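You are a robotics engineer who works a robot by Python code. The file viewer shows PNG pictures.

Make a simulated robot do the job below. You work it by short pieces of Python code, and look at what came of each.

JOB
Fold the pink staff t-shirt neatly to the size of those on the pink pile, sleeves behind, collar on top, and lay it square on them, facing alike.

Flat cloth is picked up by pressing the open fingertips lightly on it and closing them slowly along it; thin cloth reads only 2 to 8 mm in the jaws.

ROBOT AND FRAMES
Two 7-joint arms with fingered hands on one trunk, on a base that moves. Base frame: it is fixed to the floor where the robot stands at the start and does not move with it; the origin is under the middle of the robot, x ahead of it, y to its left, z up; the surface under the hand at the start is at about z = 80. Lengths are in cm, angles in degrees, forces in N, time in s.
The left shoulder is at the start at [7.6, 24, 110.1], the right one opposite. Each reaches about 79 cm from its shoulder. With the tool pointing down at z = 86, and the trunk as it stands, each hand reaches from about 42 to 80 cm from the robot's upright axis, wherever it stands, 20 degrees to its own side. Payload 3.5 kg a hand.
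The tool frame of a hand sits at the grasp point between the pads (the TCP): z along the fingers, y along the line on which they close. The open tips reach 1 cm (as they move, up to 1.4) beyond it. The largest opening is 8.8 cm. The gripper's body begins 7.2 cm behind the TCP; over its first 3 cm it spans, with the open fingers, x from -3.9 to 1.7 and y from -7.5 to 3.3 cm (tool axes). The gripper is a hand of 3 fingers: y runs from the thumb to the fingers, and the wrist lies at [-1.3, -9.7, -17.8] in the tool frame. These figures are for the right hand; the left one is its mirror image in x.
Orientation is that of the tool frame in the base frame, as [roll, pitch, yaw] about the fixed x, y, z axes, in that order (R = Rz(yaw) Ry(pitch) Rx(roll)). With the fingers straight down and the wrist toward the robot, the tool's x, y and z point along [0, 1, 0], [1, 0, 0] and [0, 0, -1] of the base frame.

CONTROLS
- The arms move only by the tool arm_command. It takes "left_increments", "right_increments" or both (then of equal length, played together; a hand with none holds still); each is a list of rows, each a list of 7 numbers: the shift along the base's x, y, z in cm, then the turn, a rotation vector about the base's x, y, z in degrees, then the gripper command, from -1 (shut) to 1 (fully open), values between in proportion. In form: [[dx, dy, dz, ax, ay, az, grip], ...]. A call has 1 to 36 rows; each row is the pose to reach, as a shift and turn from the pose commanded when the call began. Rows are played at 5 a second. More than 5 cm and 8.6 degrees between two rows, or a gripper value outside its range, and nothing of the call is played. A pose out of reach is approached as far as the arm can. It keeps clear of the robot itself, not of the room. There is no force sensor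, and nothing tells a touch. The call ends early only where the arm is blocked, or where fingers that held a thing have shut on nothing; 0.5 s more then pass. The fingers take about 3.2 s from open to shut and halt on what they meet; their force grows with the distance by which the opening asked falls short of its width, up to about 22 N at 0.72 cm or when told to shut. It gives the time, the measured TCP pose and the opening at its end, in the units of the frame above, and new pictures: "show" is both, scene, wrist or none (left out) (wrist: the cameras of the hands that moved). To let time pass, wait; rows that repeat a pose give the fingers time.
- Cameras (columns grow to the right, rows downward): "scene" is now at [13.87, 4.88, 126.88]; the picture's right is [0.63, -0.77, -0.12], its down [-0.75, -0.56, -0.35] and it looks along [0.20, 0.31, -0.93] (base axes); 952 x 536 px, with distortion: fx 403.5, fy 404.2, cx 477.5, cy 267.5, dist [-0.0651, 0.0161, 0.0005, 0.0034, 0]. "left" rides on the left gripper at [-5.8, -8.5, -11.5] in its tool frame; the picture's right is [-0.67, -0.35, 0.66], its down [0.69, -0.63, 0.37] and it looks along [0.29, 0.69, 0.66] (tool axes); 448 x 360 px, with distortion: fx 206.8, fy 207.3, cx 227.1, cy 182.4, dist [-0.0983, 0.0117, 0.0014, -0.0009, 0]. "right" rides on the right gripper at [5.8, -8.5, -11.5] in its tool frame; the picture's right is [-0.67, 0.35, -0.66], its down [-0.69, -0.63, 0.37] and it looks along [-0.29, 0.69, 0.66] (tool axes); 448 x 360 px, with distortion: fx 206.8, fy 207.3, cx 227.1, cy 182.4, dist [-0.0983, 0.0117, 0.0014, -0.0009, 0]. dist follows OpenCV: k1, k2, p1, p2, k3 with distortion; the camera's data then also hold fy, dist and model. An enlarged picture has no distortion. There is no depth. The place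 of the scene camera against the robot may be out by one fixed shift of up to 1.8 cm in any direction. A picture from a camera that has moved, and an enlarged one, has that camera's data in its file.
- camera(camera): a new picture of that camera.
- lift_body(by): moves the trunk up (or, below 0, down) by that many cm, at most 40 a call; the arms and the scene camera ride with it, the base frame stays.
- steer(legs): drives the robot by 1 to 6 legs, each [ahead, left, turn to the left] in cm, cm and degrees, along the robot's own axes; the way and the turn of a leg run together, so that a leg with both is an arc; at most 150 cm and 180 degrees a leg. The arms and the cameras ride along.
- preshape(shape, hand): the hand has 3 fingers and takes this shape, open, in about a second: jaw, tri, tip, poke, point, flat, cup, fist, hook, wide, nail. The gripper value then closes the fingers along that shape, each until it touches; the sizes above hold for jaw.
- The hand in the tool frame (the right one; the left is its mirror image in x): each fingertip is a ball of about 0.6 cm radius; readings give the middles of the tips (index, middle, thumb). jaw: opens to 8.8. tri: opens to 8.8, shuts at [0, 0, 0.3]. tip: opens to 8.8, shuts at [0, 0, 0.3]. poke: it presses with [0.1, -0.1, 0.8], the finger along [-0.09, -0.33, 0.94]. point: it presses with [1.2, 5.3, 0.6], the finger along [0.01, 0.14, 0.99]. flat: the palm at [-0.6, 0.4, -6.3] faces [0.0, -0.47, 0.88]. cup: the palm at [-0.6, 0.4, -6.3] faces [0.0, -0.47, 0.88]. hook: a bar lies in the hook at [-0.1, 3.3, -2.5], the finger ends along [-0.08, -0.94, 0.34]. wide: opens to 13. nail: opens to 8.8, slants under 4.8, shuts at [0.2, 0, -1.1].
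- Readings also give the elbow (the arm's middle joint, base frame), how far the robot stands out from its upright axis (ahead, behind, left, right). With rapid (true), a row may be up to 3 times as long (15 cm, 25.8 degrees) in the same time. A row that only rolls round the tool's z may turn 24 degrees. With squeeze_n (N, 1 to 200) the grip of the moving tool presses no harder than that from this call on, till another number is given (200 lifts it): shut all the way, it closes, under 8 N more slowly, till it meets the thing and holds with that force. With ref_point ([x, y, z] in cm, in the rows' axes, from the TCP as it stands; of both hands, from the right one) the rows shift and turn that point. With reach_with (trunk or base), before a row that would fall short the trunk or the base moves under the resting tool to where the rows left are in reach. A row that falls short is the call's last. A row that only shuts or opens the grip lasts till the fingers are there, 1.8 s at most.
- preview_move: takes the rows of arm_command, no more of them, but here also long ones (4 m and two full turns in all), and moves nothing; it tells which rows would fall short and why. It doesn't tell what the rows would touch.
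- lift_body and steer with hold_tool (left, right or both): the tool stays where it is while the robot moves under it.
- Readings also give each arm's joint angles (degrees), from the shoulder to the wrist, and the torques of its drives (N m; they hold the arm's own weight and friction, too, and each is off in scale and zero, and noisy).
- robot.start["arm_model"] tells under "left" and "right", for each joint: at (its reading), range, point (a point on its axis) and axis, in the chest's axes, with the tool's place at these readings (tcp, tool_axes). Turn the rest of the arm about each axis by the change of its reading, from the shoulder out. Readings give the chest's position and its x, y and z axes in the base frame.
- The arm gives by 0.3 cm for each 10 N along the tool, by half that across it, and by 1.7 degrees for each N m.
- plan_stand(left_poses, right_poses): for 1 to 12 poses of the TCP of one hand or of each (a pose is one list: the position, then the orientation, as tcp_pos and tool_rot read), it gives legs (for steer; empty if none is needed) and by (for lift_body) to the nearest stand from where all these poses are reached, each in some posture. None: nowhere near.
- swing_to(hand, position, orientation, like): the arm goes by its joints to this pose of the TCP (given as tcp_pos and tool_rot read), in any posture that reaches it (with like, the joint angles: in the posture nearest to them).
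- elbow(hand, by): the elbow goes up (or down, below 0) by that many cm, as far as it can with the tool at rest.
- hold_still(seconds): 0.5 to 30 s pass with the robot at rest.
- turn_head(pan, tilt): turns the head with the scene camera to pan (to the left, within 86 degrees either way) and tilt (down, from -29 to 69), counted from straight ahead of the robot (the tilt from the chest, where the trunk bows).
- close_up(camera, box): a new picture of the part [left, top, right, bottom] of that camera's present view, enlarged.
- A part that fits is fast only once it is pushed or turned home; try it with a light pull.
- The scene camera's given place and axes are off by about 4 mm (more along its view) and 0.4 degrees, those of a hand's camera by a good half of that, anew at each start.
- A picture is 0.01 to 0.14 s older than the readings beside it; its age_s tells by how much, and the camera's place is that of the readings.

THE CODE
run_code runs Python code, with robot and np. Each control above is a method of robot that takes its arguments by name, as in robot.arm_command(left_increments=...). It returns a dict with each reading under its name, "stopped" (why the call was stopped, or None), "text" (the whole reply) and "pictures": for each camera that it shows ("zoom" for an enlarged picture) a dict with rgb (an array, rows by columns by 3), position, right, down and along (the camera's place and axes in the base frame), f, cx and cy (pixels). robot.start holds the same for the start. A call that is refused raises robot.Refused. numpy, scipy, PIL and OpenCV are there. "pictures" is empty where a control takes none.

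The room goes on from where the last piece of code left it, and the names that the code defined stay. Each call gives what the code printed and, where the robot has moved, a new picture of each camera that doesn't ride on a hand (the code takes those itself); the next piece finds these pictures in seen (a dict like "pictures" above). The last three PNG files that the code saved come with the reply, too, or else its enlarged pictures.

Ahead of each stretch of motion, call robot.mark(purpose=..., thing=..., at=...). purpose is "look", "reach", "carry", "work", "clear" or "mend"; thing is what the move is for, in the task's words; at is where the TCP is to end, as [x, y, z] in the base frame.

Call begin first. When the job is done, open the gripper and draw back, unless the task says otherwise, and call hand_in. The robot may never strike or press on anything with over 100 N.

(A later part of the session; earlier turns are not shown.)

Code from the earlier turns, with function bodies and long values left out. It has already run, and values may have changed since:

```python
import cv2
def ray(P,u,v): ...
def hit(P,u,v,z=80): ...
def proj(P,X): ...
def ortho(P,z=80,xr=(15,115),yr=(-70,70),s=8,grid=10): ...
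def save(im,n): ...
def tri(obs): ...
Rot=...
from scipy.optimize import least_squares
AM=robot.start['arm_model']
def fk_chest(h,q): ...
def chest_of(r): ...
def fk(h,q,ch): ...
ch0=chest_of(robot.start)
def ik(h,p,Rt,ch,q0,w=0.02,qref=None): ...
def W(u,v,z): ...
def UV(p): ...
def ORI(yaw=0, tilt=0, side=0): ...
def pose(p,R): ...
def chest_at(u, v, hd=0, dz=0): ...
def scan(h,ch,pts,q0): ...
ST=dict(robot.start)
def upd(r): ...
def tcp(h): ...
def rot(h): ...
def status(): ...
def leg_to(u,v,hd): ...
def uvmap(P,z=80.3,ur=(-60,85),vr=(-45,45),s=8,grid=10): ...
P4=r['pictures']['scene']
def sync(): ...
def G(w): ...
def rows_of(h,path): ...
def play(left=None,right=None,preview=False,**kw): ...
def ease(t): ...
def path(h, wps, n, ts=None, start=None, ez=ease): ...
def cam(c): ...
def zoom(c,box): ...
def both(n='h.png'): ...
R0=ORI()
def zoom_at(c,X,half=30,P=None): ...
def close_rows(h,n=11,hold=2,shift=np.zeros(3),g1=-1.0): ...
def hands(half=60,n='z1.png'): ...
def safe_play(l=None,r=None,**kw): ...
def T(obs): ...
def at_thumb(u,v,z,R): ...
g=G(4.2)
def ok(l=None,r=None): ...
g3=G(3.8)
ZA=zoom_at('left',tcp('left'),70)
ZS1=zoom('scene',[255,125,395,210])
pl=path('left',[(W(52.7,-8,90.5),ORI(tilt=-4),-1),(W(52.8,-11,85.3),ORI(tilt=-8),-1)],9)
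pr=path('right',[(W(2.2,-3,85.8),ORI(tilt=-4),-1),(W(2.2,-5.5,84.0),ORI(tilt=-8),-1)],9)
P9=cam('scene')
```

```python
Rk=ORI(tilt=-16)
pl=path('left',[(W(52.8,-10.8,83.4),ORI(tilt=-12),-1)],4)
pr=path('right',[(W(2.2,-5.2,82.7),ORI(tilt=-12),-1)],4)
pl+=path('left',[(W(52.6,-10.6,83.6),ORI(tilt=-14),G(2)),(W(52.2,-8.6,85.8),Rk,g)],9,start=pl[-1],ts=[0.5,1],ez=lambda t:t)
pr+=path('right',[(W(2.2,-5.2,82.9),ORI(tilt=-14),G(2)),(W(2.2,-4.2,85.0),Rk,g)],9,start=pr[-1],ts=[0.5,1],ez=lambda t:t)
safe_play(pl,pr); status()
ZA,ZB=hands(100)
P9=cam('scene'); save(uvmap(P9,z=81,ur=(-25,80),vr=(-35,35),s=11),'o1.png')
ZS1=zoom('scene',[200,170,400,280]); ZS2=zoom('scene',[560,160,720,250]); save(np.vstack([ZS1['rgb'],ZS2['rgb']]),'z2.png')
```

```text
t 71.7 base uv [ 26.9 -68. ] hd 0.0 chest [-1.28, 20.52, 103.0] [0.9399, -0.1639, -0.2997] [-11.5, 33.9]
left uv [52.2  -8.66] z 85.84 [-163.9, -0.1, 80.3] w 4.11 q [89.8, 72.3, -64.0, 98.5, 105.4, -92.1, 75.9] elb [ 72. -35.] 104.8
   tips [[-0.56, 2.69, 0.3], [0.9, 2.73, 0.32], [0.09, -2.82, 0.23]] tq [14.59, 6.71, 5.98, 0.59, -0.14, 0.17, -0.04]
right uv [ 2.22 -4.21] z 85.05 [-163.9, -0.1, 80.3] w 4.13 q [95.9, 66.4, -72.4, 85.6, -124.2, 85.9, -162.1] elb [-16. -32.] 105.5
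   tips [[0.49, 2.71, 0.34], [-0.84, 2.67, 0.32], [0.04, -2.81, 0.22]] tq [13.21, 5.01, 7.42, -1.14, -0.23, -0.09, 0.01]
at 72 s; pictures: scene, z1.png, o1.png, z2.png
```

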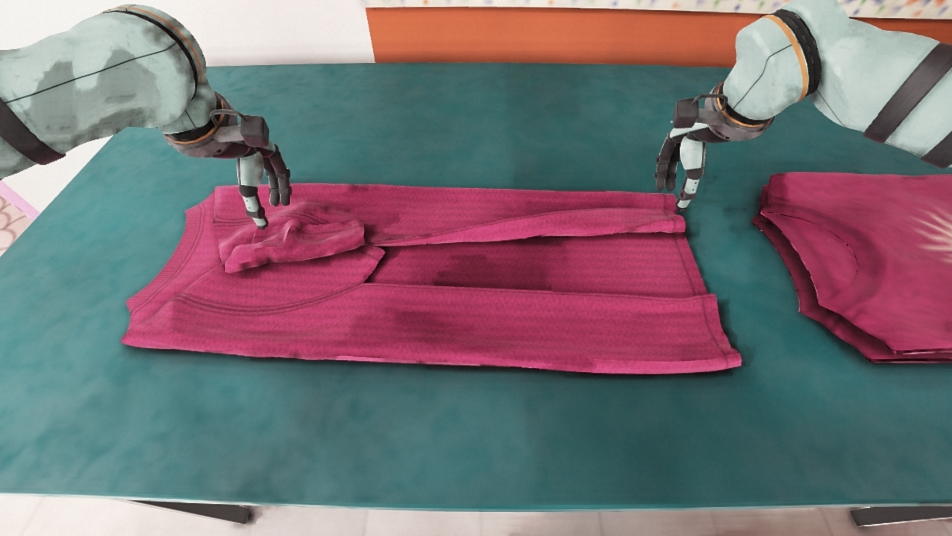

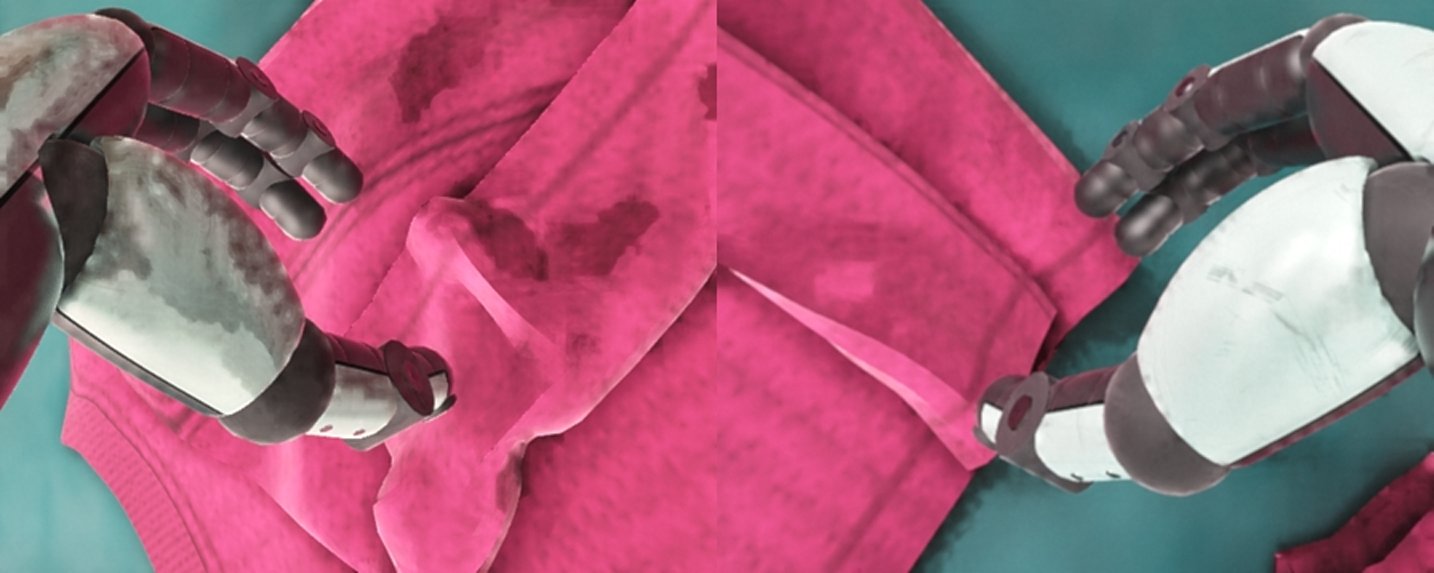

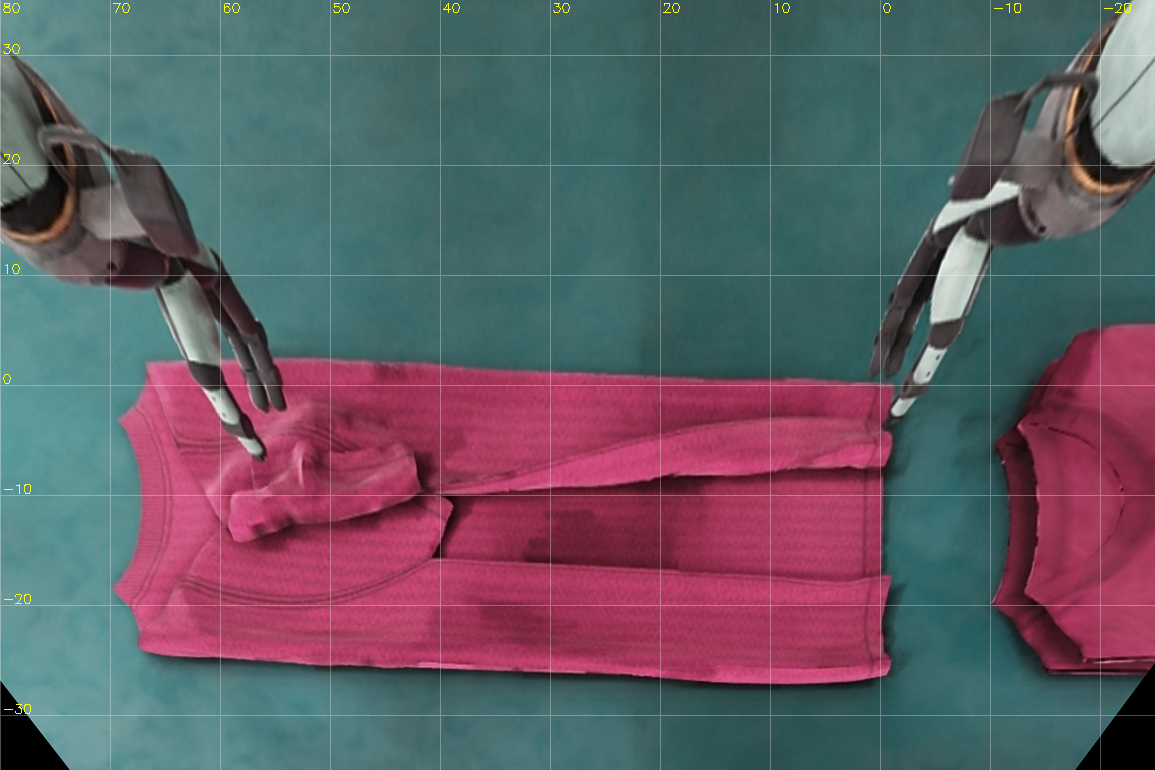

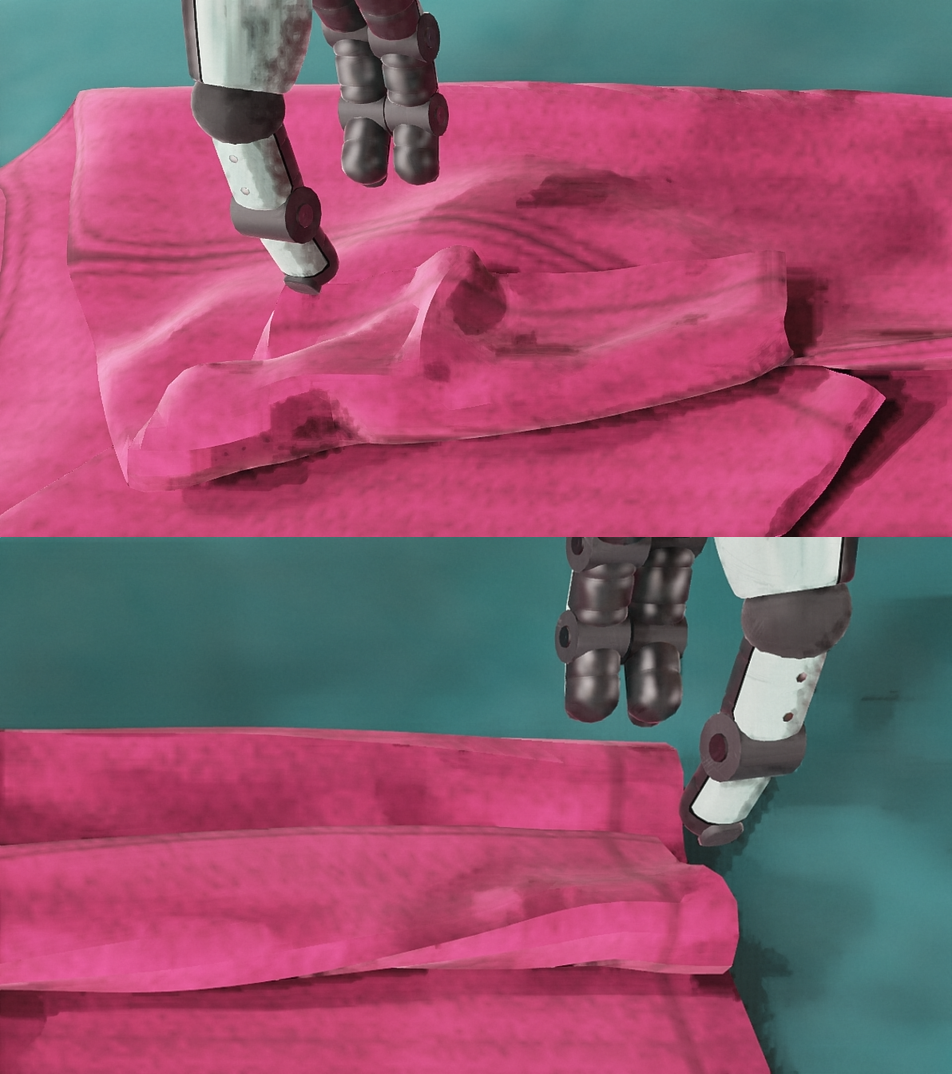

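```python
print('bump',T([(ZS1,457,250),(ZA,432/1.6,203/1.6)]))
print('hem corner',T([(ZS2,660,301),(ZB,212.5,197)]))
print('fold corner',T([(ZS2,683,215),(ZB,(1138-717)/1.6,265/1.6)]))
print('roll end',T([(ZS2,730,435),(ZB,(970-717)/1.6,470/1.6)]))
for z in (81,82,83):
    print(z,[UV(hit(ZS1,u,v,z)).round(1).tolist() for u,v in [(277,297),(400,270),(620,268),(780,252),(400,445),(150,490),(520,185)]])
    print(z,[UV(hit(ZA,u/1.6,v/1.6,z)).round(1).tolist() for u,v in [(360,320),(480,185),(630,10),(520,445),(400,170)]])
    print(z,[UV(hit(ZS2,u,v,z)).round(1).tolist() for u,v in [(660,301),(400,289),(0,308),(400,435),(0,452)]])
    print(z,[UV(hit(ZB,(u-717)/1.6,v/1.6,z)).round(1).tolist() for u,v in [(1057,315),(900,160),(720,30),(1138,265),(1000,110)]])
```

```text
bump ([50.5, -7.8], np.float64(83.7), [0.14, 0.14])
hem corner ([0.7, -4.1], np.float64(81.8), [0.09, 0.09])
fold corner ([-0.4, -1.7], np.float64(82.2), [0.14, 0.14])
roll end ([0.3, -8.3], np.float64(81.7), [0.06, 0.06])
81 [[57.1, -7.2], [53.8, -6.1], [47.3, -6.0], [42.7, -5.3], [51.8, -12.7], [58.1, -14.2], [51.2, -2.5]]
81 [[55.0, -7.9], [49.7, -7.3], [43.8, -6.5], [53.2, -13.0], [51.3, -5.3]]
81 [[0.1, -3.3], [6.1, -2.9], [15.8, -3.6], [7.2, -7.7], [16.3, -8.2]]
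81 [[0.4, -3.9], [6.4, -3.6], [11.3, -4.2], [-0.8, -1.1], [5.3, -0.6]]
82 [[56.3, -8.1], [53.1, -7.0], [46.8, -7.0], [42.3, -6.3], [51.2, -13.5], [57.3, -15.0], [50.6, -3.5]]
82 [[54.5, -8.2], [49.5, -7.6], [44.0, -6.9], [52.8, -13.0], [51.0, -5.7]]
82 [[0.7, -4.4], [6.7, -4.0], [16.1, -4.6], [7.7, -8.6], [16.6, -9.1]]
82 [[0.9, -4.2], [6.5, -3.9], [11.1, -4.5], [-0.3, -1.6], [5.5, -1.1]]
83 [[55.6, -9.0], [52.5, -8.0], [46.3, -7.9], [41.9, -7.3], [50.5, -14.3], [56.5, -15.7], [50.0, -4.6]]
83 [[54.0, -8.5], [49.3, -8.0], [44.1, -7.3], [52.4, -13.1], [50.7, -6.2]]
83 [[1.4, -5.4], [7.2, -5.0], [16.3, -5.6], [8.2, -9.5], [16.9, -10.0]]
83 [[1.3, -4.5], [6.5, -4.3], [10.9, -4.8], [0.2, -2.0], [5.6, -1.6]]
at 72 s; pictures: none, as the robot has not moved
```

```python
def at_f(h,u,v,z,R): return W(u,v,z)-R.apply(np.array([0.17 if h=='left' else -0.17,2.7,0.32]))
RL=ORI(tilt=-24); RR=ORI(tilt=-19)
lin=lambda t:t
pl=path('left',[(at_f('left',51,-5.0,84.0,ORI(tilt=-20)),ORI(tilt=-20),g),(at_f('left',50.5,-6.0,82.4,RL),RL,g)],5,ts=[0.5,1],ez=lin)
pr=path('right',[(at_f('right',6,-1.9,83.5,Rk),Rk,g),(at_f('right',6.5,-2.9,81.95,Rk),Rk,g)],5,ts=[0.55,1],ez=lin)
pl+=path('left',[(at_f('left',50.7,-14,82.3,RL),RL,g),(at_f('left',50.8,-21.5,82.3,RL),RL,g)],15,start=pl[-1],ez=lin)
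pr+=path('right',[(at_f('right',6.5,-8.5,81.8,RR),RR,g),(at_f('right',6.5,-14,81.7,RR),RR,g)],15,start=pr[-1],ez=lin)
robot.mark(purpose="work", thing="smooth the cuff and side edge of the far flap", at=pl[-1][0].tolist())
safe_play(pl,pr); status()
ZA,ZB=hands(110)
P9=cam('scene'); save(uvmap(P9,z=81,ur=(-25,80),vr=(-35,35),s=11),'o1.png')
```

```text
t 76.2 base uv [ 26.9 -68. ] hd 0.0 chest [-1.35, 20.53, 103.01] [0.9401, -0.164, -0.299] [-11.5, 33.9]
left uv [ 50.62 -23.89] z 83.72 [-156.3, 0.0, 80.2] w 4.11 q [86.9, 86.2, -66.7, 130.0, 110.3, -92.9, 94.4] elb [ 76. -41.] 106.9
   tips [[-0.56, 2.69, 0.3], [0.9, 2.73, 0.32], [0.09, -2.82, 0.23]] tq [10.18, 4.98, 4.85, 0.18, 0.03, -0.05, -0.06]
right uv [  6.67 -16.52] z 82.89 [-161.2, -0.1, 80.3] w 4.21 q [93.0, 74.6, -73.1, 116.9, -130.0, 89.9, -140.3] elb [-19. -36.] 105.9
   tips [[0.49, 2.71, 0.34], [-0.84, 2.67, 0.32], [0.04, -2.81, 0.22]] tq [10.92, 3.7, 6.92, -1.58, -0.2, -0.03, -0.05]
at 77 s; pictures: scene, z1.png, o1.png
```

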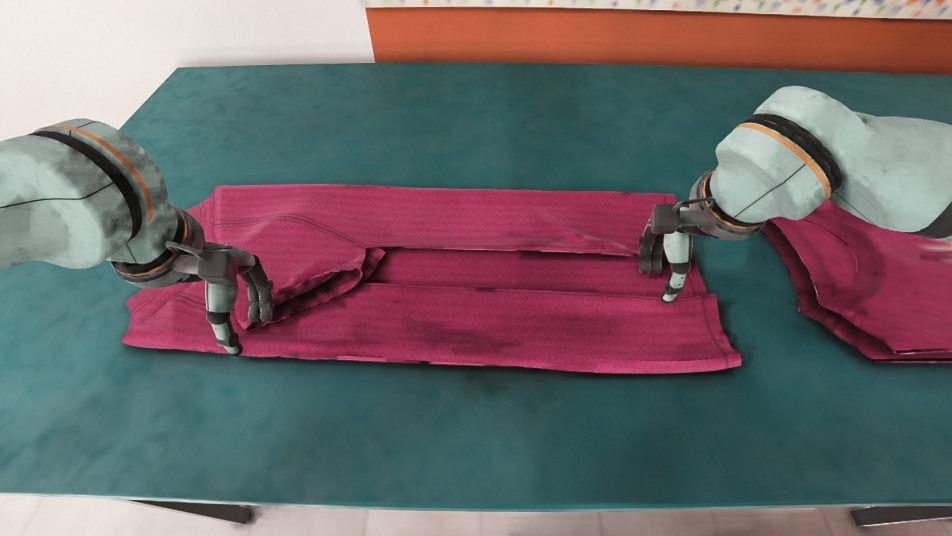

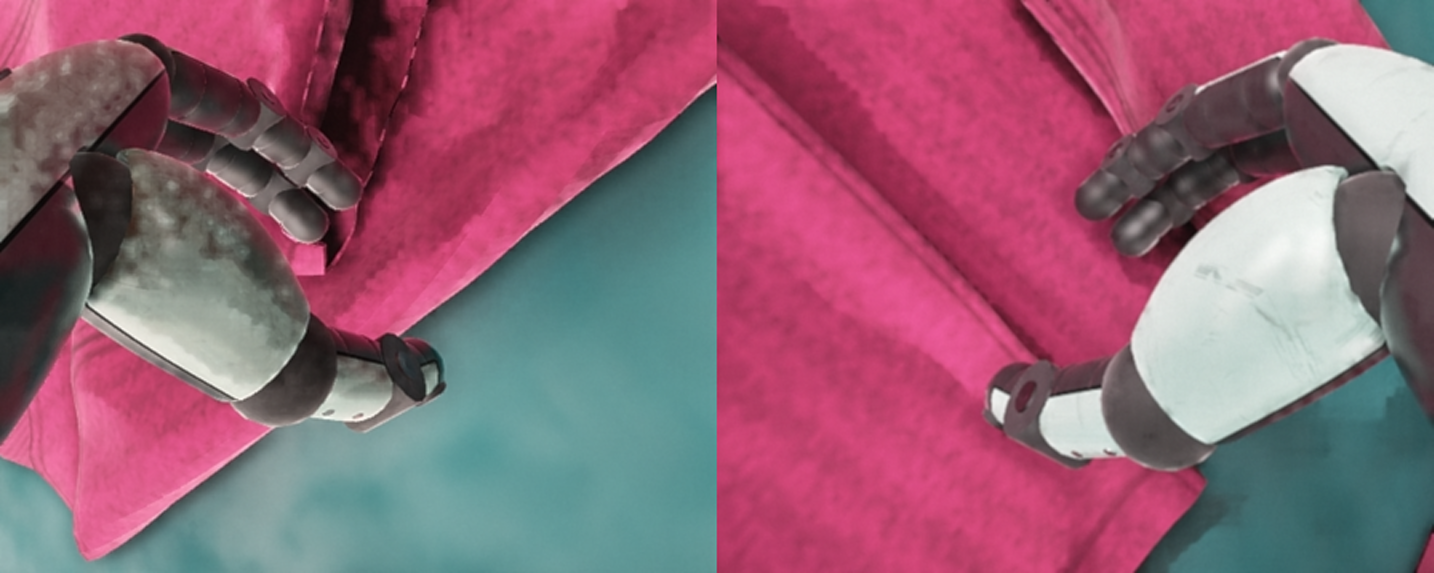

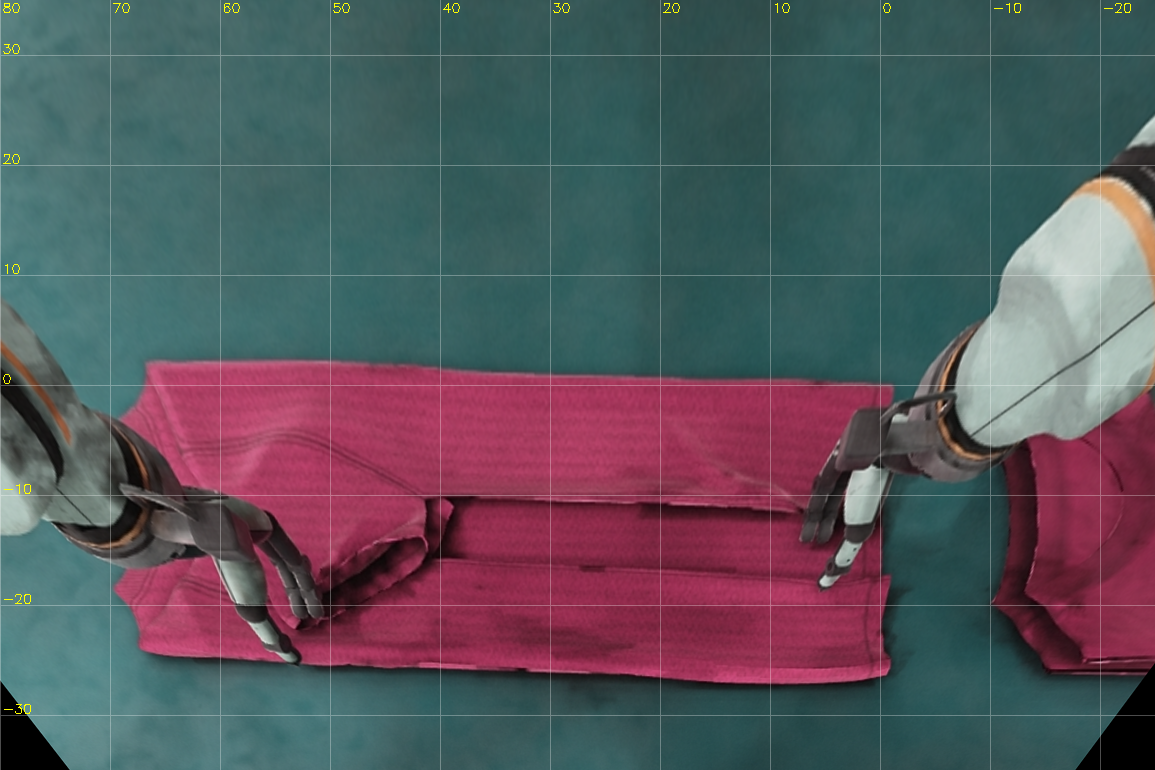

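```python
g5=G(4.8)
YL=ORI(yaw=-88.5); YR=ORI(yaw=91.5)
pl=path('left',[(W(47,-24,89),ORI(yaw=-10,tilt=-18),g),(W(14,-23,90),ORI(yaw=-75,tilt=-3),g5),(W(3.6,-23,85),YL,g5)],18,ts=[0.18,0.75,1])
pr=path('right',[(W(6,-14,88),ORI(yaw=15,tilt=-14),g),(W(3.8,-5.5,88),ORI(yaw=75,tilt=-3),g5),(W(3.4,-3.8,85),YR,g5)],18,ts=[0.2,0.75,1])
print(ok(pl,pr))
ch=chest_of(ST)
for h,pa in (('left',pl),('right',pr)):
    q=np.array(ST[h+'_joint angles'])
    for i,(p,R,_) in enumerate(pa):
        q,e,a=ik(h,p,R.as_matrix(),ch,q)
        if i%4==1: el=fk(h,q,ch)[2][3]; print(h,i,q.round(0),round(e,1),UV(el).round(0),el[2].round(0))
```

```text
(False, 'right hand would fall short: row 7, 8, 9, 10, 11, 12, 13, 14, 15, 16, 17, 18 (row 7: joint 7 at its end (1 is at the shoulder); short by 0.5 cm and 3.0 degrees; another posture of the arm reaches the last pose; with reach_with the robot looks for a place from which the rows are in reach)')
left 1 [ 90.  86. -65. 131. 114. -95.  92.] 0.0 [ 76. -40.] 108.0
left 5 [ 95.  77. -61. 132. 113. -94.  85.] 0.0 [ 73. -36.] 107.0
left 9 [ 99.  45. -60. 117. 104. -90.  67.] 0.0 [ 60. -27.] 104.0
left 13 [100.  20. -58.  93. 101. -84.  37.] 0.0 [ 47. -26.] 100.0
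left 17 [ 98.   6. -58.  75.  98. -78.  17.] 0.0 [ 41. -28.] 97.0
right 1 [  95.   76.  -72.  115. -127.   89. -148.] 0.0 [-19. -36.] 107.0
right 5 [ 108.   79.  -85.  109. -109.   70. -169.] 0.0 [-19. -37.] 111.0
right 9 [ 144.   68. -141.  112.  -90.   19. -169.] 4.9 [-13. -37.] 120.0
right 13 [ 139.   66. -144.  110. -105.    1. -169.] 8.3 [-12. -35.] 119.0
right 17 [ 124.   52. -140.   56. -153.  -80.  -80.] 0.0 [ -7. -29.] 113.0
at 77 s; pictures: scene
```

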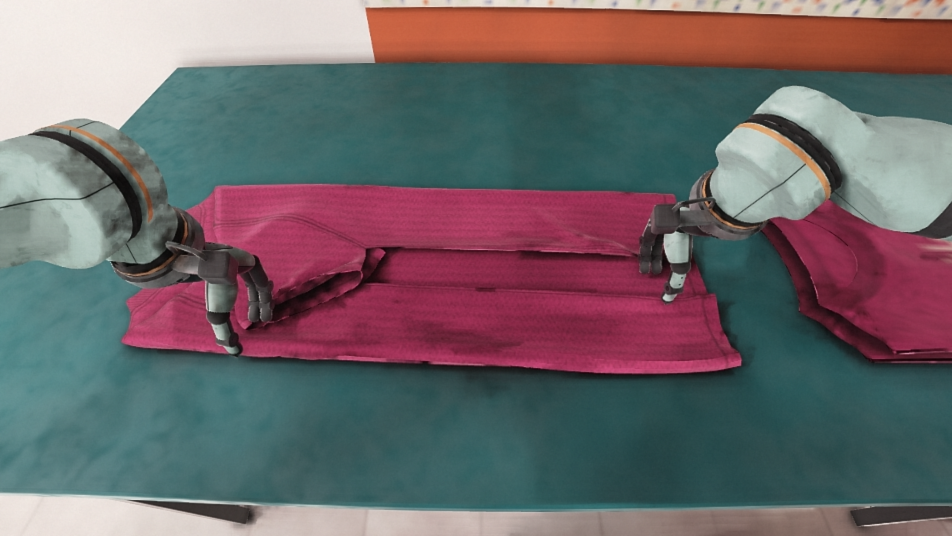

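```python
rng=np.random.default_rng(0)
CHLOW=(Rot.from_euler('z',-ST['robot x, y, heading'][2],degrees=True).as_matrix())
b0=np.r_[ST['robot x, y, heading'][:2],0]
CH_LOW=(CHLOW@(chest_of(ST)[0]-b0),CHLOW@chest_of(ST)[1])
CH_MID=(ch0[0]+np.array([0.16,0,0]),ch0[1])
def chest2(u,v,hd,C):
    Rz=Rot.from_euler('z',hd-9.9,degrees=True).as_matrix(); return W(u,v,0)+Rz@C[0],Rz@C[1]
def ik_elb(h,p,Rt,ch,q0,sw):
    # sw: elbow swivel in degrees, 0 = straight out sideways, + = up
    lo,hi=np.array(AM[h]['range']).T; sg=1 if h=='left' else -1
    def swivel(pts):
        s,e,w=pts[1],pts[3],pts[5]; n=(w-s)/np.linalg.norm(w-s); up=np.array([0,0,1.])-n*n[2]; up/=np.linalg.norm(up); out=sg*np.cross(up,n)
        d=e-s; return np.degrees(np.arctan2(d@up,d@out))
    def f(q):
        pp,RR,pts=fk(h,q,ch); return np.r_[pp-p,30*Rot.from_matrix(RR@Rt.T).as_rotvec(),0.05*(swivel(pts)-sw)]
    q0=np.array(q0,float); lo2=lo.copy();hi2=hi.copy(); lo2[4:]=-400;hi2[4:]=400
    s=least_squares(f,np.clip(q0,lo2+1,hi2-1),bounds=(lo2,hi2)); return s.x,np.linalg.norm(s.fun[:6])
def wrapq(a): return (a+180)%360-180
def show(h,name,u,v,z,R,ch,sws=(-30,0,30)):
    out=[]
    for sw in sws:
        q0=[80,60,-60,90,90,-80,60] if h=='left' else [80,60,-60,90,50,-80,30]
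        q,e=ik_elb(h,W(u,v,z),R.as_matrix(),ch,q0,sw)
        if q[5]>0: q[4]+=180;q[5]*=-1;q[6]+=180
        q[4:]=wrapq(q[4:]); out.append(f"{q.round(0).astype(int).tolist()} e{e:.1f} z{fk(h,q,ch)[2][3][2]:.0f}")
    print(h[0],name.ljust(9),' | '.join(out))
for h,v in (('left',-23),('right',-3.8)):
    Y=YL if h=='left' else YR
    show(h,'hem',3.5,v,81.3,Y,chest2(27,-68,0,CH_LOW))
    show(h,'top1',18,v,103,Y,chest2(27,-68,0,CH_LOW))
    show(h,'end',60,v,83,Y,chest2(55,-66,0,CH_LOW))
    show(h,'stroke',69,v,82.5,ORI(yaw=-90,tilt=-20) if h=='left' else ORI(yaw=90,tilt=15),chest2(55,-66,0,CH_LOW))
for h,du,v in (('left',10,-21),('right',-10,-1)):
    show(h,'edge',50+du,-42,81,ORI(tilt=55),chest2(50,-97,0,CH_MID))
    show(h,'lift',50+du,-30,112,ORI(tilt=15),chest2(50,-90,0,CH_MID))
    show(h,'hang',50+du,-30,121,ORI(tilt=0),chest2(50,-90,0,CH_MID))
    for hd,u0,u1 in ((0,-48,-10),(25,-58,-20)):
        show(h,f'touch{hd}',-45,v,117,ORI(yaw=90,tilt=-10),chest2(u0,-62,hd,CH_MID))
        show(h,f'lay{hd}',-15,v,85.5,ORI(yaw=90,tilt=-55),chest2(u1,-62,hd,CH_MID))
```

```text
l hem       [90, 3, -55, 74, 91, -80, 15] e0.0 z93 | [106, 10, -77, 74, 104, -57, 12] e0.0 z101 | [123, 11, -100, 74, 127, -36, -1] e0.0 z109
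l top1      [102, 26, -36, 94, 125, -110, 35] e0.0 z103 | [118, 40, -62, 95, 133, -80, 19] e0.0 z113 | [141, 45, -93, 95, 152, -56, -4] e0.0 z122
l end       [64, 46, -36, 122, 110, -95, 16] e0.0 z89 | [88, 63, -67, 123, 110, -61, 5] e0.0 z102 | [123, 63, -111, 123, 121, -29, -15] e0.0 z114
l stroke    [63, 49, -31, 123, 126, -125, 28] e0.0 z90 | [87, 67, -64, 124, 119, -87, 10] e0.0 z103 | [126, 68, -112, 124, 122, -53, -7] e0.0 z115
r hem       [77, 48, -33, 55, 133, -110, -37] e0.0 z95 | [89, 57, -67, 56, 152, -92, -51] e0.0 z101 | [106, 57, -105, 56, 177, -80, -68] e0.0 z107
r top1      [108, 38, -41, 46, 144, -121, -11] e0.0 z108 | [118, 44, -73, 46, 163, -105, -25] e0.0 z113 | [131, 44, -106, 46, -173, -96, -39] e0.0 z117
r end       [91, 21, -45, 54, 116, -91, -21] e0.0 z96 | [102, 28, -74, 55, 137, -73, -31] e0.0 z102 | [115, 28, -104, 55, 166, -60, -47] e0.0 z108
r stroke    [93, 12, -48, 44, 120, -72, -35] e0.0 z96 | [102, 18, -76, 44, 147, -59, -45] e0.0 z100 | [112, 18, -104, 44, -178, -52, -61] e0.0 z104
l edge      [39, 36, -64, 106, -30, -84, 120] e0.0 z88 | [63, 41, -92, 106, -5, -109, 148] e0.0 z96 | [86, 34, -120, 106, 24, -128, -179] e0.0 z104
l lift      [87, 40, -33, 101, 84, -128, 99] e0.0 z110 | [105, 56, -63, 102, 89, -102, 101] e0.0 z120 | [134, 59, -102, 102, 92, -73, 101] e0.0 z130
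l hang      [107, 37, -34, 73, 110, -141, 99] e0.0 z119 | [121, 49, -65, 74, 117, -113, 88] e0.0 z126 | [141, 51, -101, 74, 129, -87, 76] e0.0 z133
l touch0    [137, 38, -82, 87, -147, 180, -102] e0.5 z132 | [138, 38, -82, 87, -146, 180, -103] e0.3 z132 | [140, 38, -85, 86, -156, -169, -115] e0.0 z133
l lay0      [64, 29, -53, 113, 101, -110, -151] e0.0 z96 | [86, 40, -78, 113, 101, -78, -156] e0.0 z107 | [111, 39, -107, 113, 104, -46, -164] e0.0 z119
l touch25   [136, 24, -75, 73, -162, 180, -128] e0.5 z130 | [137, 23, -76, 73, -162, 180, -128] e0.2 z130 | [140, 24, -81, 72, -178, -160, -150] e0.0 z132
l lay25     [72, 17, -57, 96, 107, -109, -176] e0.0 z97 | [91, 25, -80, 96, 113, -79, 175] e0.0 z107 | [112, 24, -104, 96, 126, -51, 161] e0.0 z118
r edge      [39, 36, -64, 106, -30, -84, 120] e0.0 z88 | [63, 41, -92, 106, -5, -109, 148] e0.0 z96 | [86, 34, -120, 106, 24, -128, -179] e0.0 z104
r lift      [87, 40, -33, 101, 84, -128, 99] e0.0 z110 | [105, 56, -63, 102, 89, -102, 101] e0.0 z120 | [134, 59, -102, 102, 92, -73, 101] e0.0 z130
r hang      [107, 37, -34, 73, 110, -141, 99] e0.0 z119 | [121, 49, -65, 74, 117, -113, 88] e0.0 z126 | [141, 51, -101, 74, 129, -87, 76] e0.0 z133
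r touch0    [124, 12, -34, 12, 127, -125, -13] e2.1 z124 | [126, 14, -65, 12, 154, -120, -16] e2.1 z124 | [128, 14, -90, 11, 177, -117, -20] e2.1 z124
r lay0      [96, -4, -45, 11, 80, -115, -20] e1.1 z108 | [99, -3, -73, 11, 108, -111, -20] e1.1 z108 | [101, -2, -91, 11, 125, -109, -21] e1.1 z108
r touch25   [107, 41, -40, 50, 135, -128, 18] e0.0 z120 | [118, 48, -72, 51, 151, -109, 4] e0.0 z125 | [132, 48, -107, 51, 172, -95, -11] e0.0 z129
r lay25     [77, 27, -44, 55, 109, -146, 26] e0.0 z102 | [88, 34, -74, 55, 121, -123, 16] e0.0 z107 | [102, 34, -105, 55, 136, -102, 5] e0.0 z113
at 77 s; pictures: none, as the robot has not moved
```

```python
for u,v in [(815,500),(893,485),(272,500)]:
    print('leg',UV(hit(P4,u,v,0)).round(0))
def HG(phi,t0,alpha,yaw):
    # flat grasp: phi in-plane turn, t0 lean at grasp, alpha roll about packet's cross axis, yaw of packet
    return Rot.from_euler('z',yaw-9.9,degrees=True)*Rot.from_euler('y',alpha,degrees=True)*Rot.from_euler('z',9.9,degrees=True)*ORI(yaw=phi,tilt=t0)
for phi in (0,-30,-55):
    print('--- left phi',phi)
    a_end=110 if phi==0 else 120
    show('left','edge',60,-42,81,HG(phi,55,0,0),chest2(50,-95,0,CH_MID),(-30,0))
    show('left','hang',60,-35,121,HG(phi,55,60,0),chest2(50,-92,0,CH_MID),(-30,0))
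    for hd in (20,40):
        show('left',f'touch{hd}',-45,-21,118,HG(phi,55,75,90),chest2(-50,-60,hd,(CH_MID[0]+[0,0,10],CH_MID[1])),(-30,0))
        show('left',f'lay{hd}',-15,-21,85.5,HG(phi,55,a_end,90),chest2(-20,-60,hd,(CH_MID[0]+[0,0,10],CH_MID[1])),(-30,0))
for phi in (0,25):
    print('--- right phi',phi)
    for hd in (20,40):
        show('right',f'touch{hd}',-45,-1,118,HG(phi,55,75,90),chest2(-50,-60,hd,(CH_MID[0]+[0,0,10],CH_MID[1])),(-30,0))
        show('right',f'lay{hd}',-15,-1,85.5,HG(phi,55,110,90),chest2(-20,-60,hd,(CH_MID[0]+[0,0,10],CH_MID[1])),(-30,0))
```

```text
leg [-73. -34.]
leg [-100.  -31.]
leg [ 88. -33.]
--- left phi 0
l edge      [38, 37, -66, 109, -29, -88, 121] e0.0 z88 | [63, 41, -95, 109, -4, -114, 151] e0.0 z96
l hang      [107, 38, -33, 76, 126, -155, 113] e0.0 z120 | [121, 50, -64, 77, 125, -120, 94] e0.0 z127
l touch20   [116, 18, -59, 88, -170, 180, -103] e0.2 z130 | [117, 18, -59, 88, -169, 180, -103] e0.0 z131
l lay20     [60, 22, -63, 98, 92, -96, 178] e0.0 z102 | [81, 28, -87, 98, 97, -68, 176] e0.0 z112
l touch40   [124, -6, -53, 64, 177, 180, -124] e0.2 z130 | [125, -5, -56, 64, 165, -166, -138] e0.0 z131
l lay40     [71, -1, -69, 74, 96, -94, 161] e0.0 z105 | [88, 3, -89, 75, 109, -70, 157] e0.0 z112
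--- left phi -30
l edge      [25, 43, -45, 108, -61, -26, 114] e0.0 z88 | [48, 55, -77, 109, -52, -54, 139] e0.0 z96
l hang      [98, 52, -33, 81, 122, -108, 79] e0.0 z117 | [117, 64, -69, 82, 133, -82, 65] e0.0 z125
l touch20   [110, 20, -56, 113, 164, 180, -96] e0.2 z128 | [112, 21, -57, 113, 151, -165, -110] e0.0 z129
l lay20     [49, 30, -72, 114, 42, -68, -169] e0.0 z100 | [74, 33, -97, 114, 34, -56, -142] e0.0 z109
l touch40   [108, -4, -49, 97, 146, 180, -118] e0.1 z123 | [118, 3, -57, 97, 123, -140, -147] e0.0 z129
l lay40     [60, 12, -78, 97, 52, -61, 174] e0.0 z101 | [81, 13, -98, 97, 47, -44, -164] e0.0 z110
--- left phi -55
l edge      [27, 43, -34, 95, 149, -24, -119] e0.0 z88 | [45, 57, -65, 95, -139, -30, -178] e0.0 z96
l hang      [89, 57, -32, 79, 135, -84, 55] e0.0 z114 | [109, 69, -70, 80, 156, -64, 35] e0.0 z122
l touch20   [107, 22, -63, 130, 138, 180, -93] e0.3 z126 | [108, 22, -63, 130, 139, 180, -92] e0.0 z127
l lay20     [48, 28, -87, 113, 0, -74, -136] e0.0 z98 | [72, 24, -109, 113, 8, -85, -105] e0.0 z106
l touch40   [90, -7, -51, 115, 99, -171, -139] e0.0 z114 | [111, 6, -63, 116, 92, -135, -145] e0.0 z126
l lay40     [55, 12, -90, 99, 4, -58, -151] e0.0 z98 | [77, 8, -108, 99, 6, -64, -119] e0.0 z107
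--- right phi 0
r touch20   [93, 43, -36, 71, 136, -137, 28] e0.0 z123 | [108, 54, -69, 72, 143, -108, 9] e0.0 z130
r lay20     [76, 13, -50, 36, 86, -119, 4] e0.0 z109 | [84, 17, -78, 36, 108, -107, 2] e0.0 z112
r touch40   [69, 72, -17, 94, 150, -143, 43] e0.0 z121 | [97, 89, -65, 95, 146, -106, 16] e0.0 z130
r lay40     [50, 42, -34, 76, 101, -139, 30] e0.0 z104 | [65, 54, -66, 77, 109, -112, 23] e0.0 z112
--- right phi 25
r touch20   [102, 33, -42, 33, 172, -165, 34] e0.0 z126 | [109, 37, -73, 33, -180, -142, 11] e0.0 z129
r lay20     [83, 8, -44, 11, 102, -126, -4] e4.6 z112 | [85, 10, -73, 11, 129, -122, -6] e4.6 z112
r touch40   [76, 68, -26, 71, -177, -163, 52] e0.0 z122 | [97, 80, -69, 72, 176, -127, 15] e0.0 z129
r lay40     [61, 37, -35, 43, 121, -145, 21] e0.0 z107 | [69, 44, -67, 43, 135, -125, 10] e0.0 z111
at 77 s; pictures: none, as the robot has not moved
```

```python
UP=(CH_MID[0]+[0,0,10],CH_MID[1])
S=(-30,0,25)
show('left','edge',60,-42,81,ORI(yaw=-180,tilt=-65),chest2(50,-90,0,CH_MID),S)
show('left','edge',60,-42,81,ORI(yaw=-150,tilt=-65),chest2(50,-90,0,CH_MID),S)
show('left','lift',60,-32,105,ORI(yaw=-180,tilt=-45),chest2(50,-90,0,CH_MID),S)
show('left','hang',60,-35,120,ORI(yaw=-180,tilt=-40),chest2(50,-90,0,UP),S)
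show('right','edge',40,-42,81,ORI(yaw=0,tilt=50),chest2(50,-90,0,CH_MID),S)
show('right','edge',40,-42,81,ORI(yaw=25,tilt=50),chest2(50,-90,0,CH_MID),S)
show('right','hang',40,-35,120,ORI(yaw=0,tilt=10),chest2(50,-90,0,UP),S)
for hd,u0,u1,vb in ((0,-40,-10,-58),(20,-45,-20,-60),(30,-42,-30,-60)):
    show('left',f'touch{hd}',-45,-21,118,ORI(yaw=-90,tilt=0),chest2(u0,vb,hd,UP),S)
    show('right',f'touch{hd}',-45,-1,118,ORI(yaw=90,tilt=0),chest2(u0,vb,hd,UP),S)
    show('left',f'lay{hd}',-15,-21,85.5,ORI(yaw=-90,tilt=38),chest2(u1,vb,hd,CH_MID),S)
    show('right',f'lay{hd}',-15,-1,85.5,ORI(yaw=90,tilt=-45),chest2(u1,vb,hd,CH_MID),S)
```

```text
l edge      [51, 37, -56, 121, 69, -121, -63] e0.0 z92 | [77, 46, -84, 121, 70, -99, -51] e0.0 z104 | [99, 43, -109, 121, 68, -79, -42] e0.0 z113
l edge      [59, 27, -60, 110, 85, -144, -18] e0.0 z93 | [82, 35, -85, 110, 88, -116, -16] e0.0 z104 | [102, 33, -107, 110, 88, -92, -15] e0.0 z113
l lift      [89, 34, -37, 84, 145, -164, -47] e0.0 z110 | [105, 46, -67, 85, 134, -120, -77] e0.0 z119 | [123, 49, -95, 85, 140, -96, -93] e0.0 z126
l hang      [98, 38, -42, 83, 176, 180, -25] e0.1 z125 | [111, 47, -65, 83, 150, -132, -69] e0.0 z131 | [129, 50, -94, 84, 154, -107, -89] e0.0 z139
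r edge      [38, 40, -71, 119, -21, -98, 122] e0.0 z89 | [64, 42, -100, 120, 8, -126, 156] e0.0 z97 | [85, 34, -122, 119, 39, -147, -169] e0.0 z104
r edge      [21, 47, -49, 120, -41, -42, 100] e0.0 z88 | [48, 58, -83, 121, -36, -68, 131] e0.0 z97 | [74, 54, -113, 121, -23, -91, 154] e0.0 z104
r hang      [84, 41, -32, 110, 100, -143, 115] e0.0 z119 | [103, 58, -61, 111, 98, -109, 110] e0.0 z129 | [129, 62, -95, 112, 97, -83, 107] e0.0 z139
l touch0    [88, 30, -35, 112, 125, -109, 42] e0.0 z119 | [106, 47, -60, 113, 128, -76, 24] e0.0 z129 | [129, 53, -87, 114, 140, -52, 5] e0.0 z139
r touch0    [93, 37, -38, 68, 136, -112, -1] e0.0 z122 | [107, 47, -69, 69, 151, -90, -18] e0.0 z129 | [122, 49, -98, 69, 170, -77, -34] e0.0 z135
l lay0      [43, 41, -51, 116, 102, -37, -34] e0.0 z91 | [68, 52, -81, 117, 146, -8, -80] e0.0 z102 | [92, 50, -109, 117, -97, -23, -179] e0.0 z111
r lay0      [83, 12, -49, 52, 101, -129, 5] e0.0 z103 | [94, 18, -76, 53, 117, -110, -1] e0.0 z108 | [105, 19, -99, 53, 132, -94, -9] e0.0 z113
l touch20   [95, 15, -39, 92, 129, -108, 19] e0.0 z120 | [111, 29, -62, 93, 138, -79, 1] e0.0 z129 | [128, 34, -85, 93, 156, -60, -18] e0.0 z137
r touch20   [79, 59, -28, 85, 136, -111, 10] e0.0 z120 | [99, 73, -67, 86, 146, -84, -9] e0.0 z129 | [128, 73, -110, 86, 164, -68, -29] e0.0 z137
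l lay20     [55, 31, -53, 95, 134, -59, -54] e0.0 z93 | [75, 39, -81, 96, 167, -40, -85] e0.0 z102 | [94, 38, -106, 96, -148, -40, -120] e0.0 z110
r lay20     [77, 26, -45, 62, 107, -135, 21] e0.0 z102 | [89, 34, -74, 62, 119, -111, 13] e0.0 z108 | [102, 35, -100, 62, 132, -93, 3] e0.0 z114
l touch30   [102, 0, -40, 77, 127, -106, 11] e0.0 z121 | [116, 11, -62, 78, 141, -82, -5] e0.0 z129 | [130, 16, -81, 78, 160, -66, -22] e0.0 z136
r touch30   [58, 75, -9, 95, 142, -113, 12] e0.0 z119 | [86, 95, -56, 97, 150, -85, -11] e0.0 z129 | [153, 91, -142, 96, 166, -67, -34] e0.0 z138
l lay30     [60, 27, -51, 80, 150, -80, -58] e0.0 z94 | [77, 36, -79, 81, 176, -65, -81] e0.0 z102 | [93, 35, -104, 81, -155, -62, -103] e0.0 z109
r lay30     [79, 25, -44, 53, 105, -132, 23] e0.0 z103 | [90, 32, -74, 53, 120, -111, 16] e0.0 z108 | [101, 33, -99, 54, 135, -95, 7] e0.0 z113
at 77 s; pictures: none, as the robot has not moved
```

```python
robot.mark(purpose="reach", thing="hem corners of the pink staff t-shirt", at=W(3.4,-3.8,81.3).tolist())
pl=path('left',[(W(49.5,-24,88),ORI(yaw=-5,tilt=-20),g),(W(42,-23.5,91),ORI(yaw=-25,tilt=-12),g5)],6)
pr=path('right',[(W(6.3,-15.5,88),ORI(tilt=-16),g),(W(5.5,-12,94),ORI(tilt=-12),g5)],6)
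safe_play(pl,pr)
tgt=W(3.4,-5,93)
q,e=ik_elb('right',tgt,YR.as_matrix(),chest_of(ST),[77,48,-33,55,133,-110,-37],-12); print(q.round(0),e,fk('right',q,chest_of(ST))[2][3])
r=upd(robot.swing_to(hand='right',position=tgt.tolist(),orientation=YR.as_euler('xyz',degrees=True).tolist(),like=q.tolist())); sync(); status()
```

```text
[  95.   60.  -54.   60.  154. -109.  -32.] 4.007610887738877e-14 [ 22.54807946 -24.53218918 104.52407332]
t 83.7 base uv [ 26.9 -68. ] hd 0.0 chest [-1.3, 20.5, 102.98] [0.9399, -0.1638, -0.2997] [-11.5, 33.9]
left uv [ 41.99 -23.53] z 91.06 [-168.0, 0.0, 54.9] w 4.68 q [96.3, 77.2, -59.4, 133.2, 112.2, -94.0, 83.9] elb [ 73. -37.] 108.1
   tips [[-0.48, 2.87, 0.36], [0.86, 2.94, 0.25], [0.07, -2.95, 0.19]] tq [10.82, 4.61, 5.12, -0.2, -0.12, 0.04, -0.05]
right uv [ 3.41 -4.97] z 92.96 [179.8, 0.2, 171.8] w 4.68 q [93.3, 60.0, -52.4, 61.0, 152.8, -109.3, -31.6] elb [-13. -31.] 104.1
   tips [[0.45, 2.97, 0.27], [-0.95, 2.99, 0.33], [0.01, -3.02, 0.21]] tq [14.39, 4.89, 5.95, -0.57, 0.27, 0.29, 0.02]
at 84 s; pictures: scene
```

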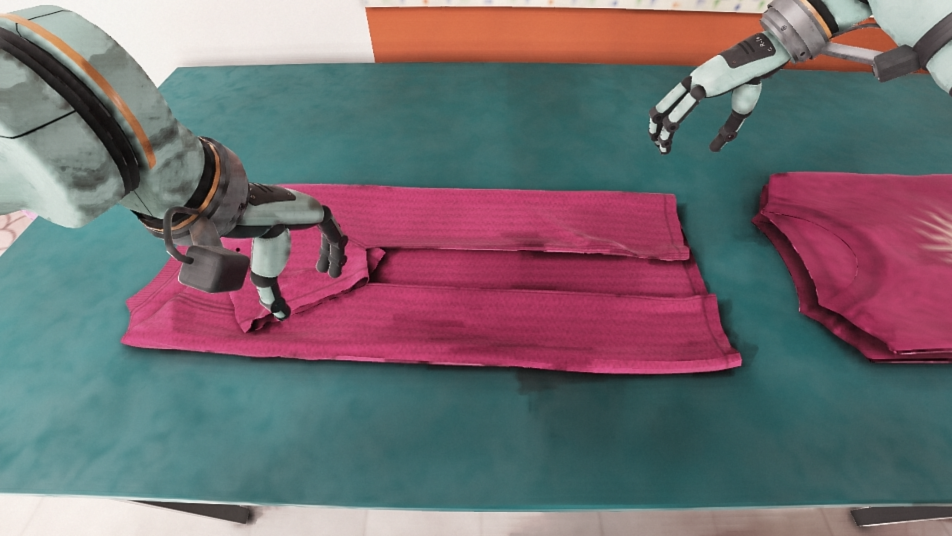

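```python
P10=cam('scene'); save(uvmap(P10,z=81,ur=(-25,80),vr=(-35,15),s=11),'o1.png')
pl=path('left',[(W(14,-23.2,90),ORI(yaw=-72,tilt=-3),g5),(W(3.6,-23,85),YL,g5)],13,ts=[0.7,1])
pr=path('right',[(W(3.4,-4.0,85),YR,g5)],13)
safe_play(pl,pr); status()
PLa=cam('left'); PRa=cam('right'); both()
save(np.hstack([uvmap(PLa,z=80.7,ur=(-10,15),vr=(-34,-9),s=24,grid=5),uvmap(PRa,z=80.7,ur=(-10,15),vr=(-17,8),s=24,grid=5)]),'o2.png')
```

```text
t 87.5 base uv [ 26.9 -68. ] hd 0.0 chest [-1.32, 20.44, 103.06] [0.9401, -0.1637, -0.2989] [-11.5, 33.9]
left uv [  3.55 -23.02] z 84.96 [179.9, 0.2, -8.1] w 4.68 q [97.7, 6.5, -58.8, 75.7, 97.2, -77.2, 18.1] elb [ 41. -28.] 97.4
   tips [[-0.48, 2.87, 0.36], [0.92, 2.98, 0.27], [0.07, -2.95, 0.19]] tq [15.48, 3.27, 5.56, 2.33, 0.12, 0.3, -0.04]
right uv [ 3.43 -4.  ] z 85.02 [-179.8, -0.4, 171.4] w 4.68 q [85.7, 55.6, -51.3, 58.3, 145.3, -102.8, -39.5] elb [-13. -30.] 100.1
   tips [[0.45, 2.97, 0.27], [-0.95, 2.99, 0.33], [0.01, -3.02, 0.21]] tq [14.65, 5.58, 6.23, -0.01, 0.25, 0.34, -0.01]
at 88 s; pictures: scene, o1.png, h.png, o2.png
```

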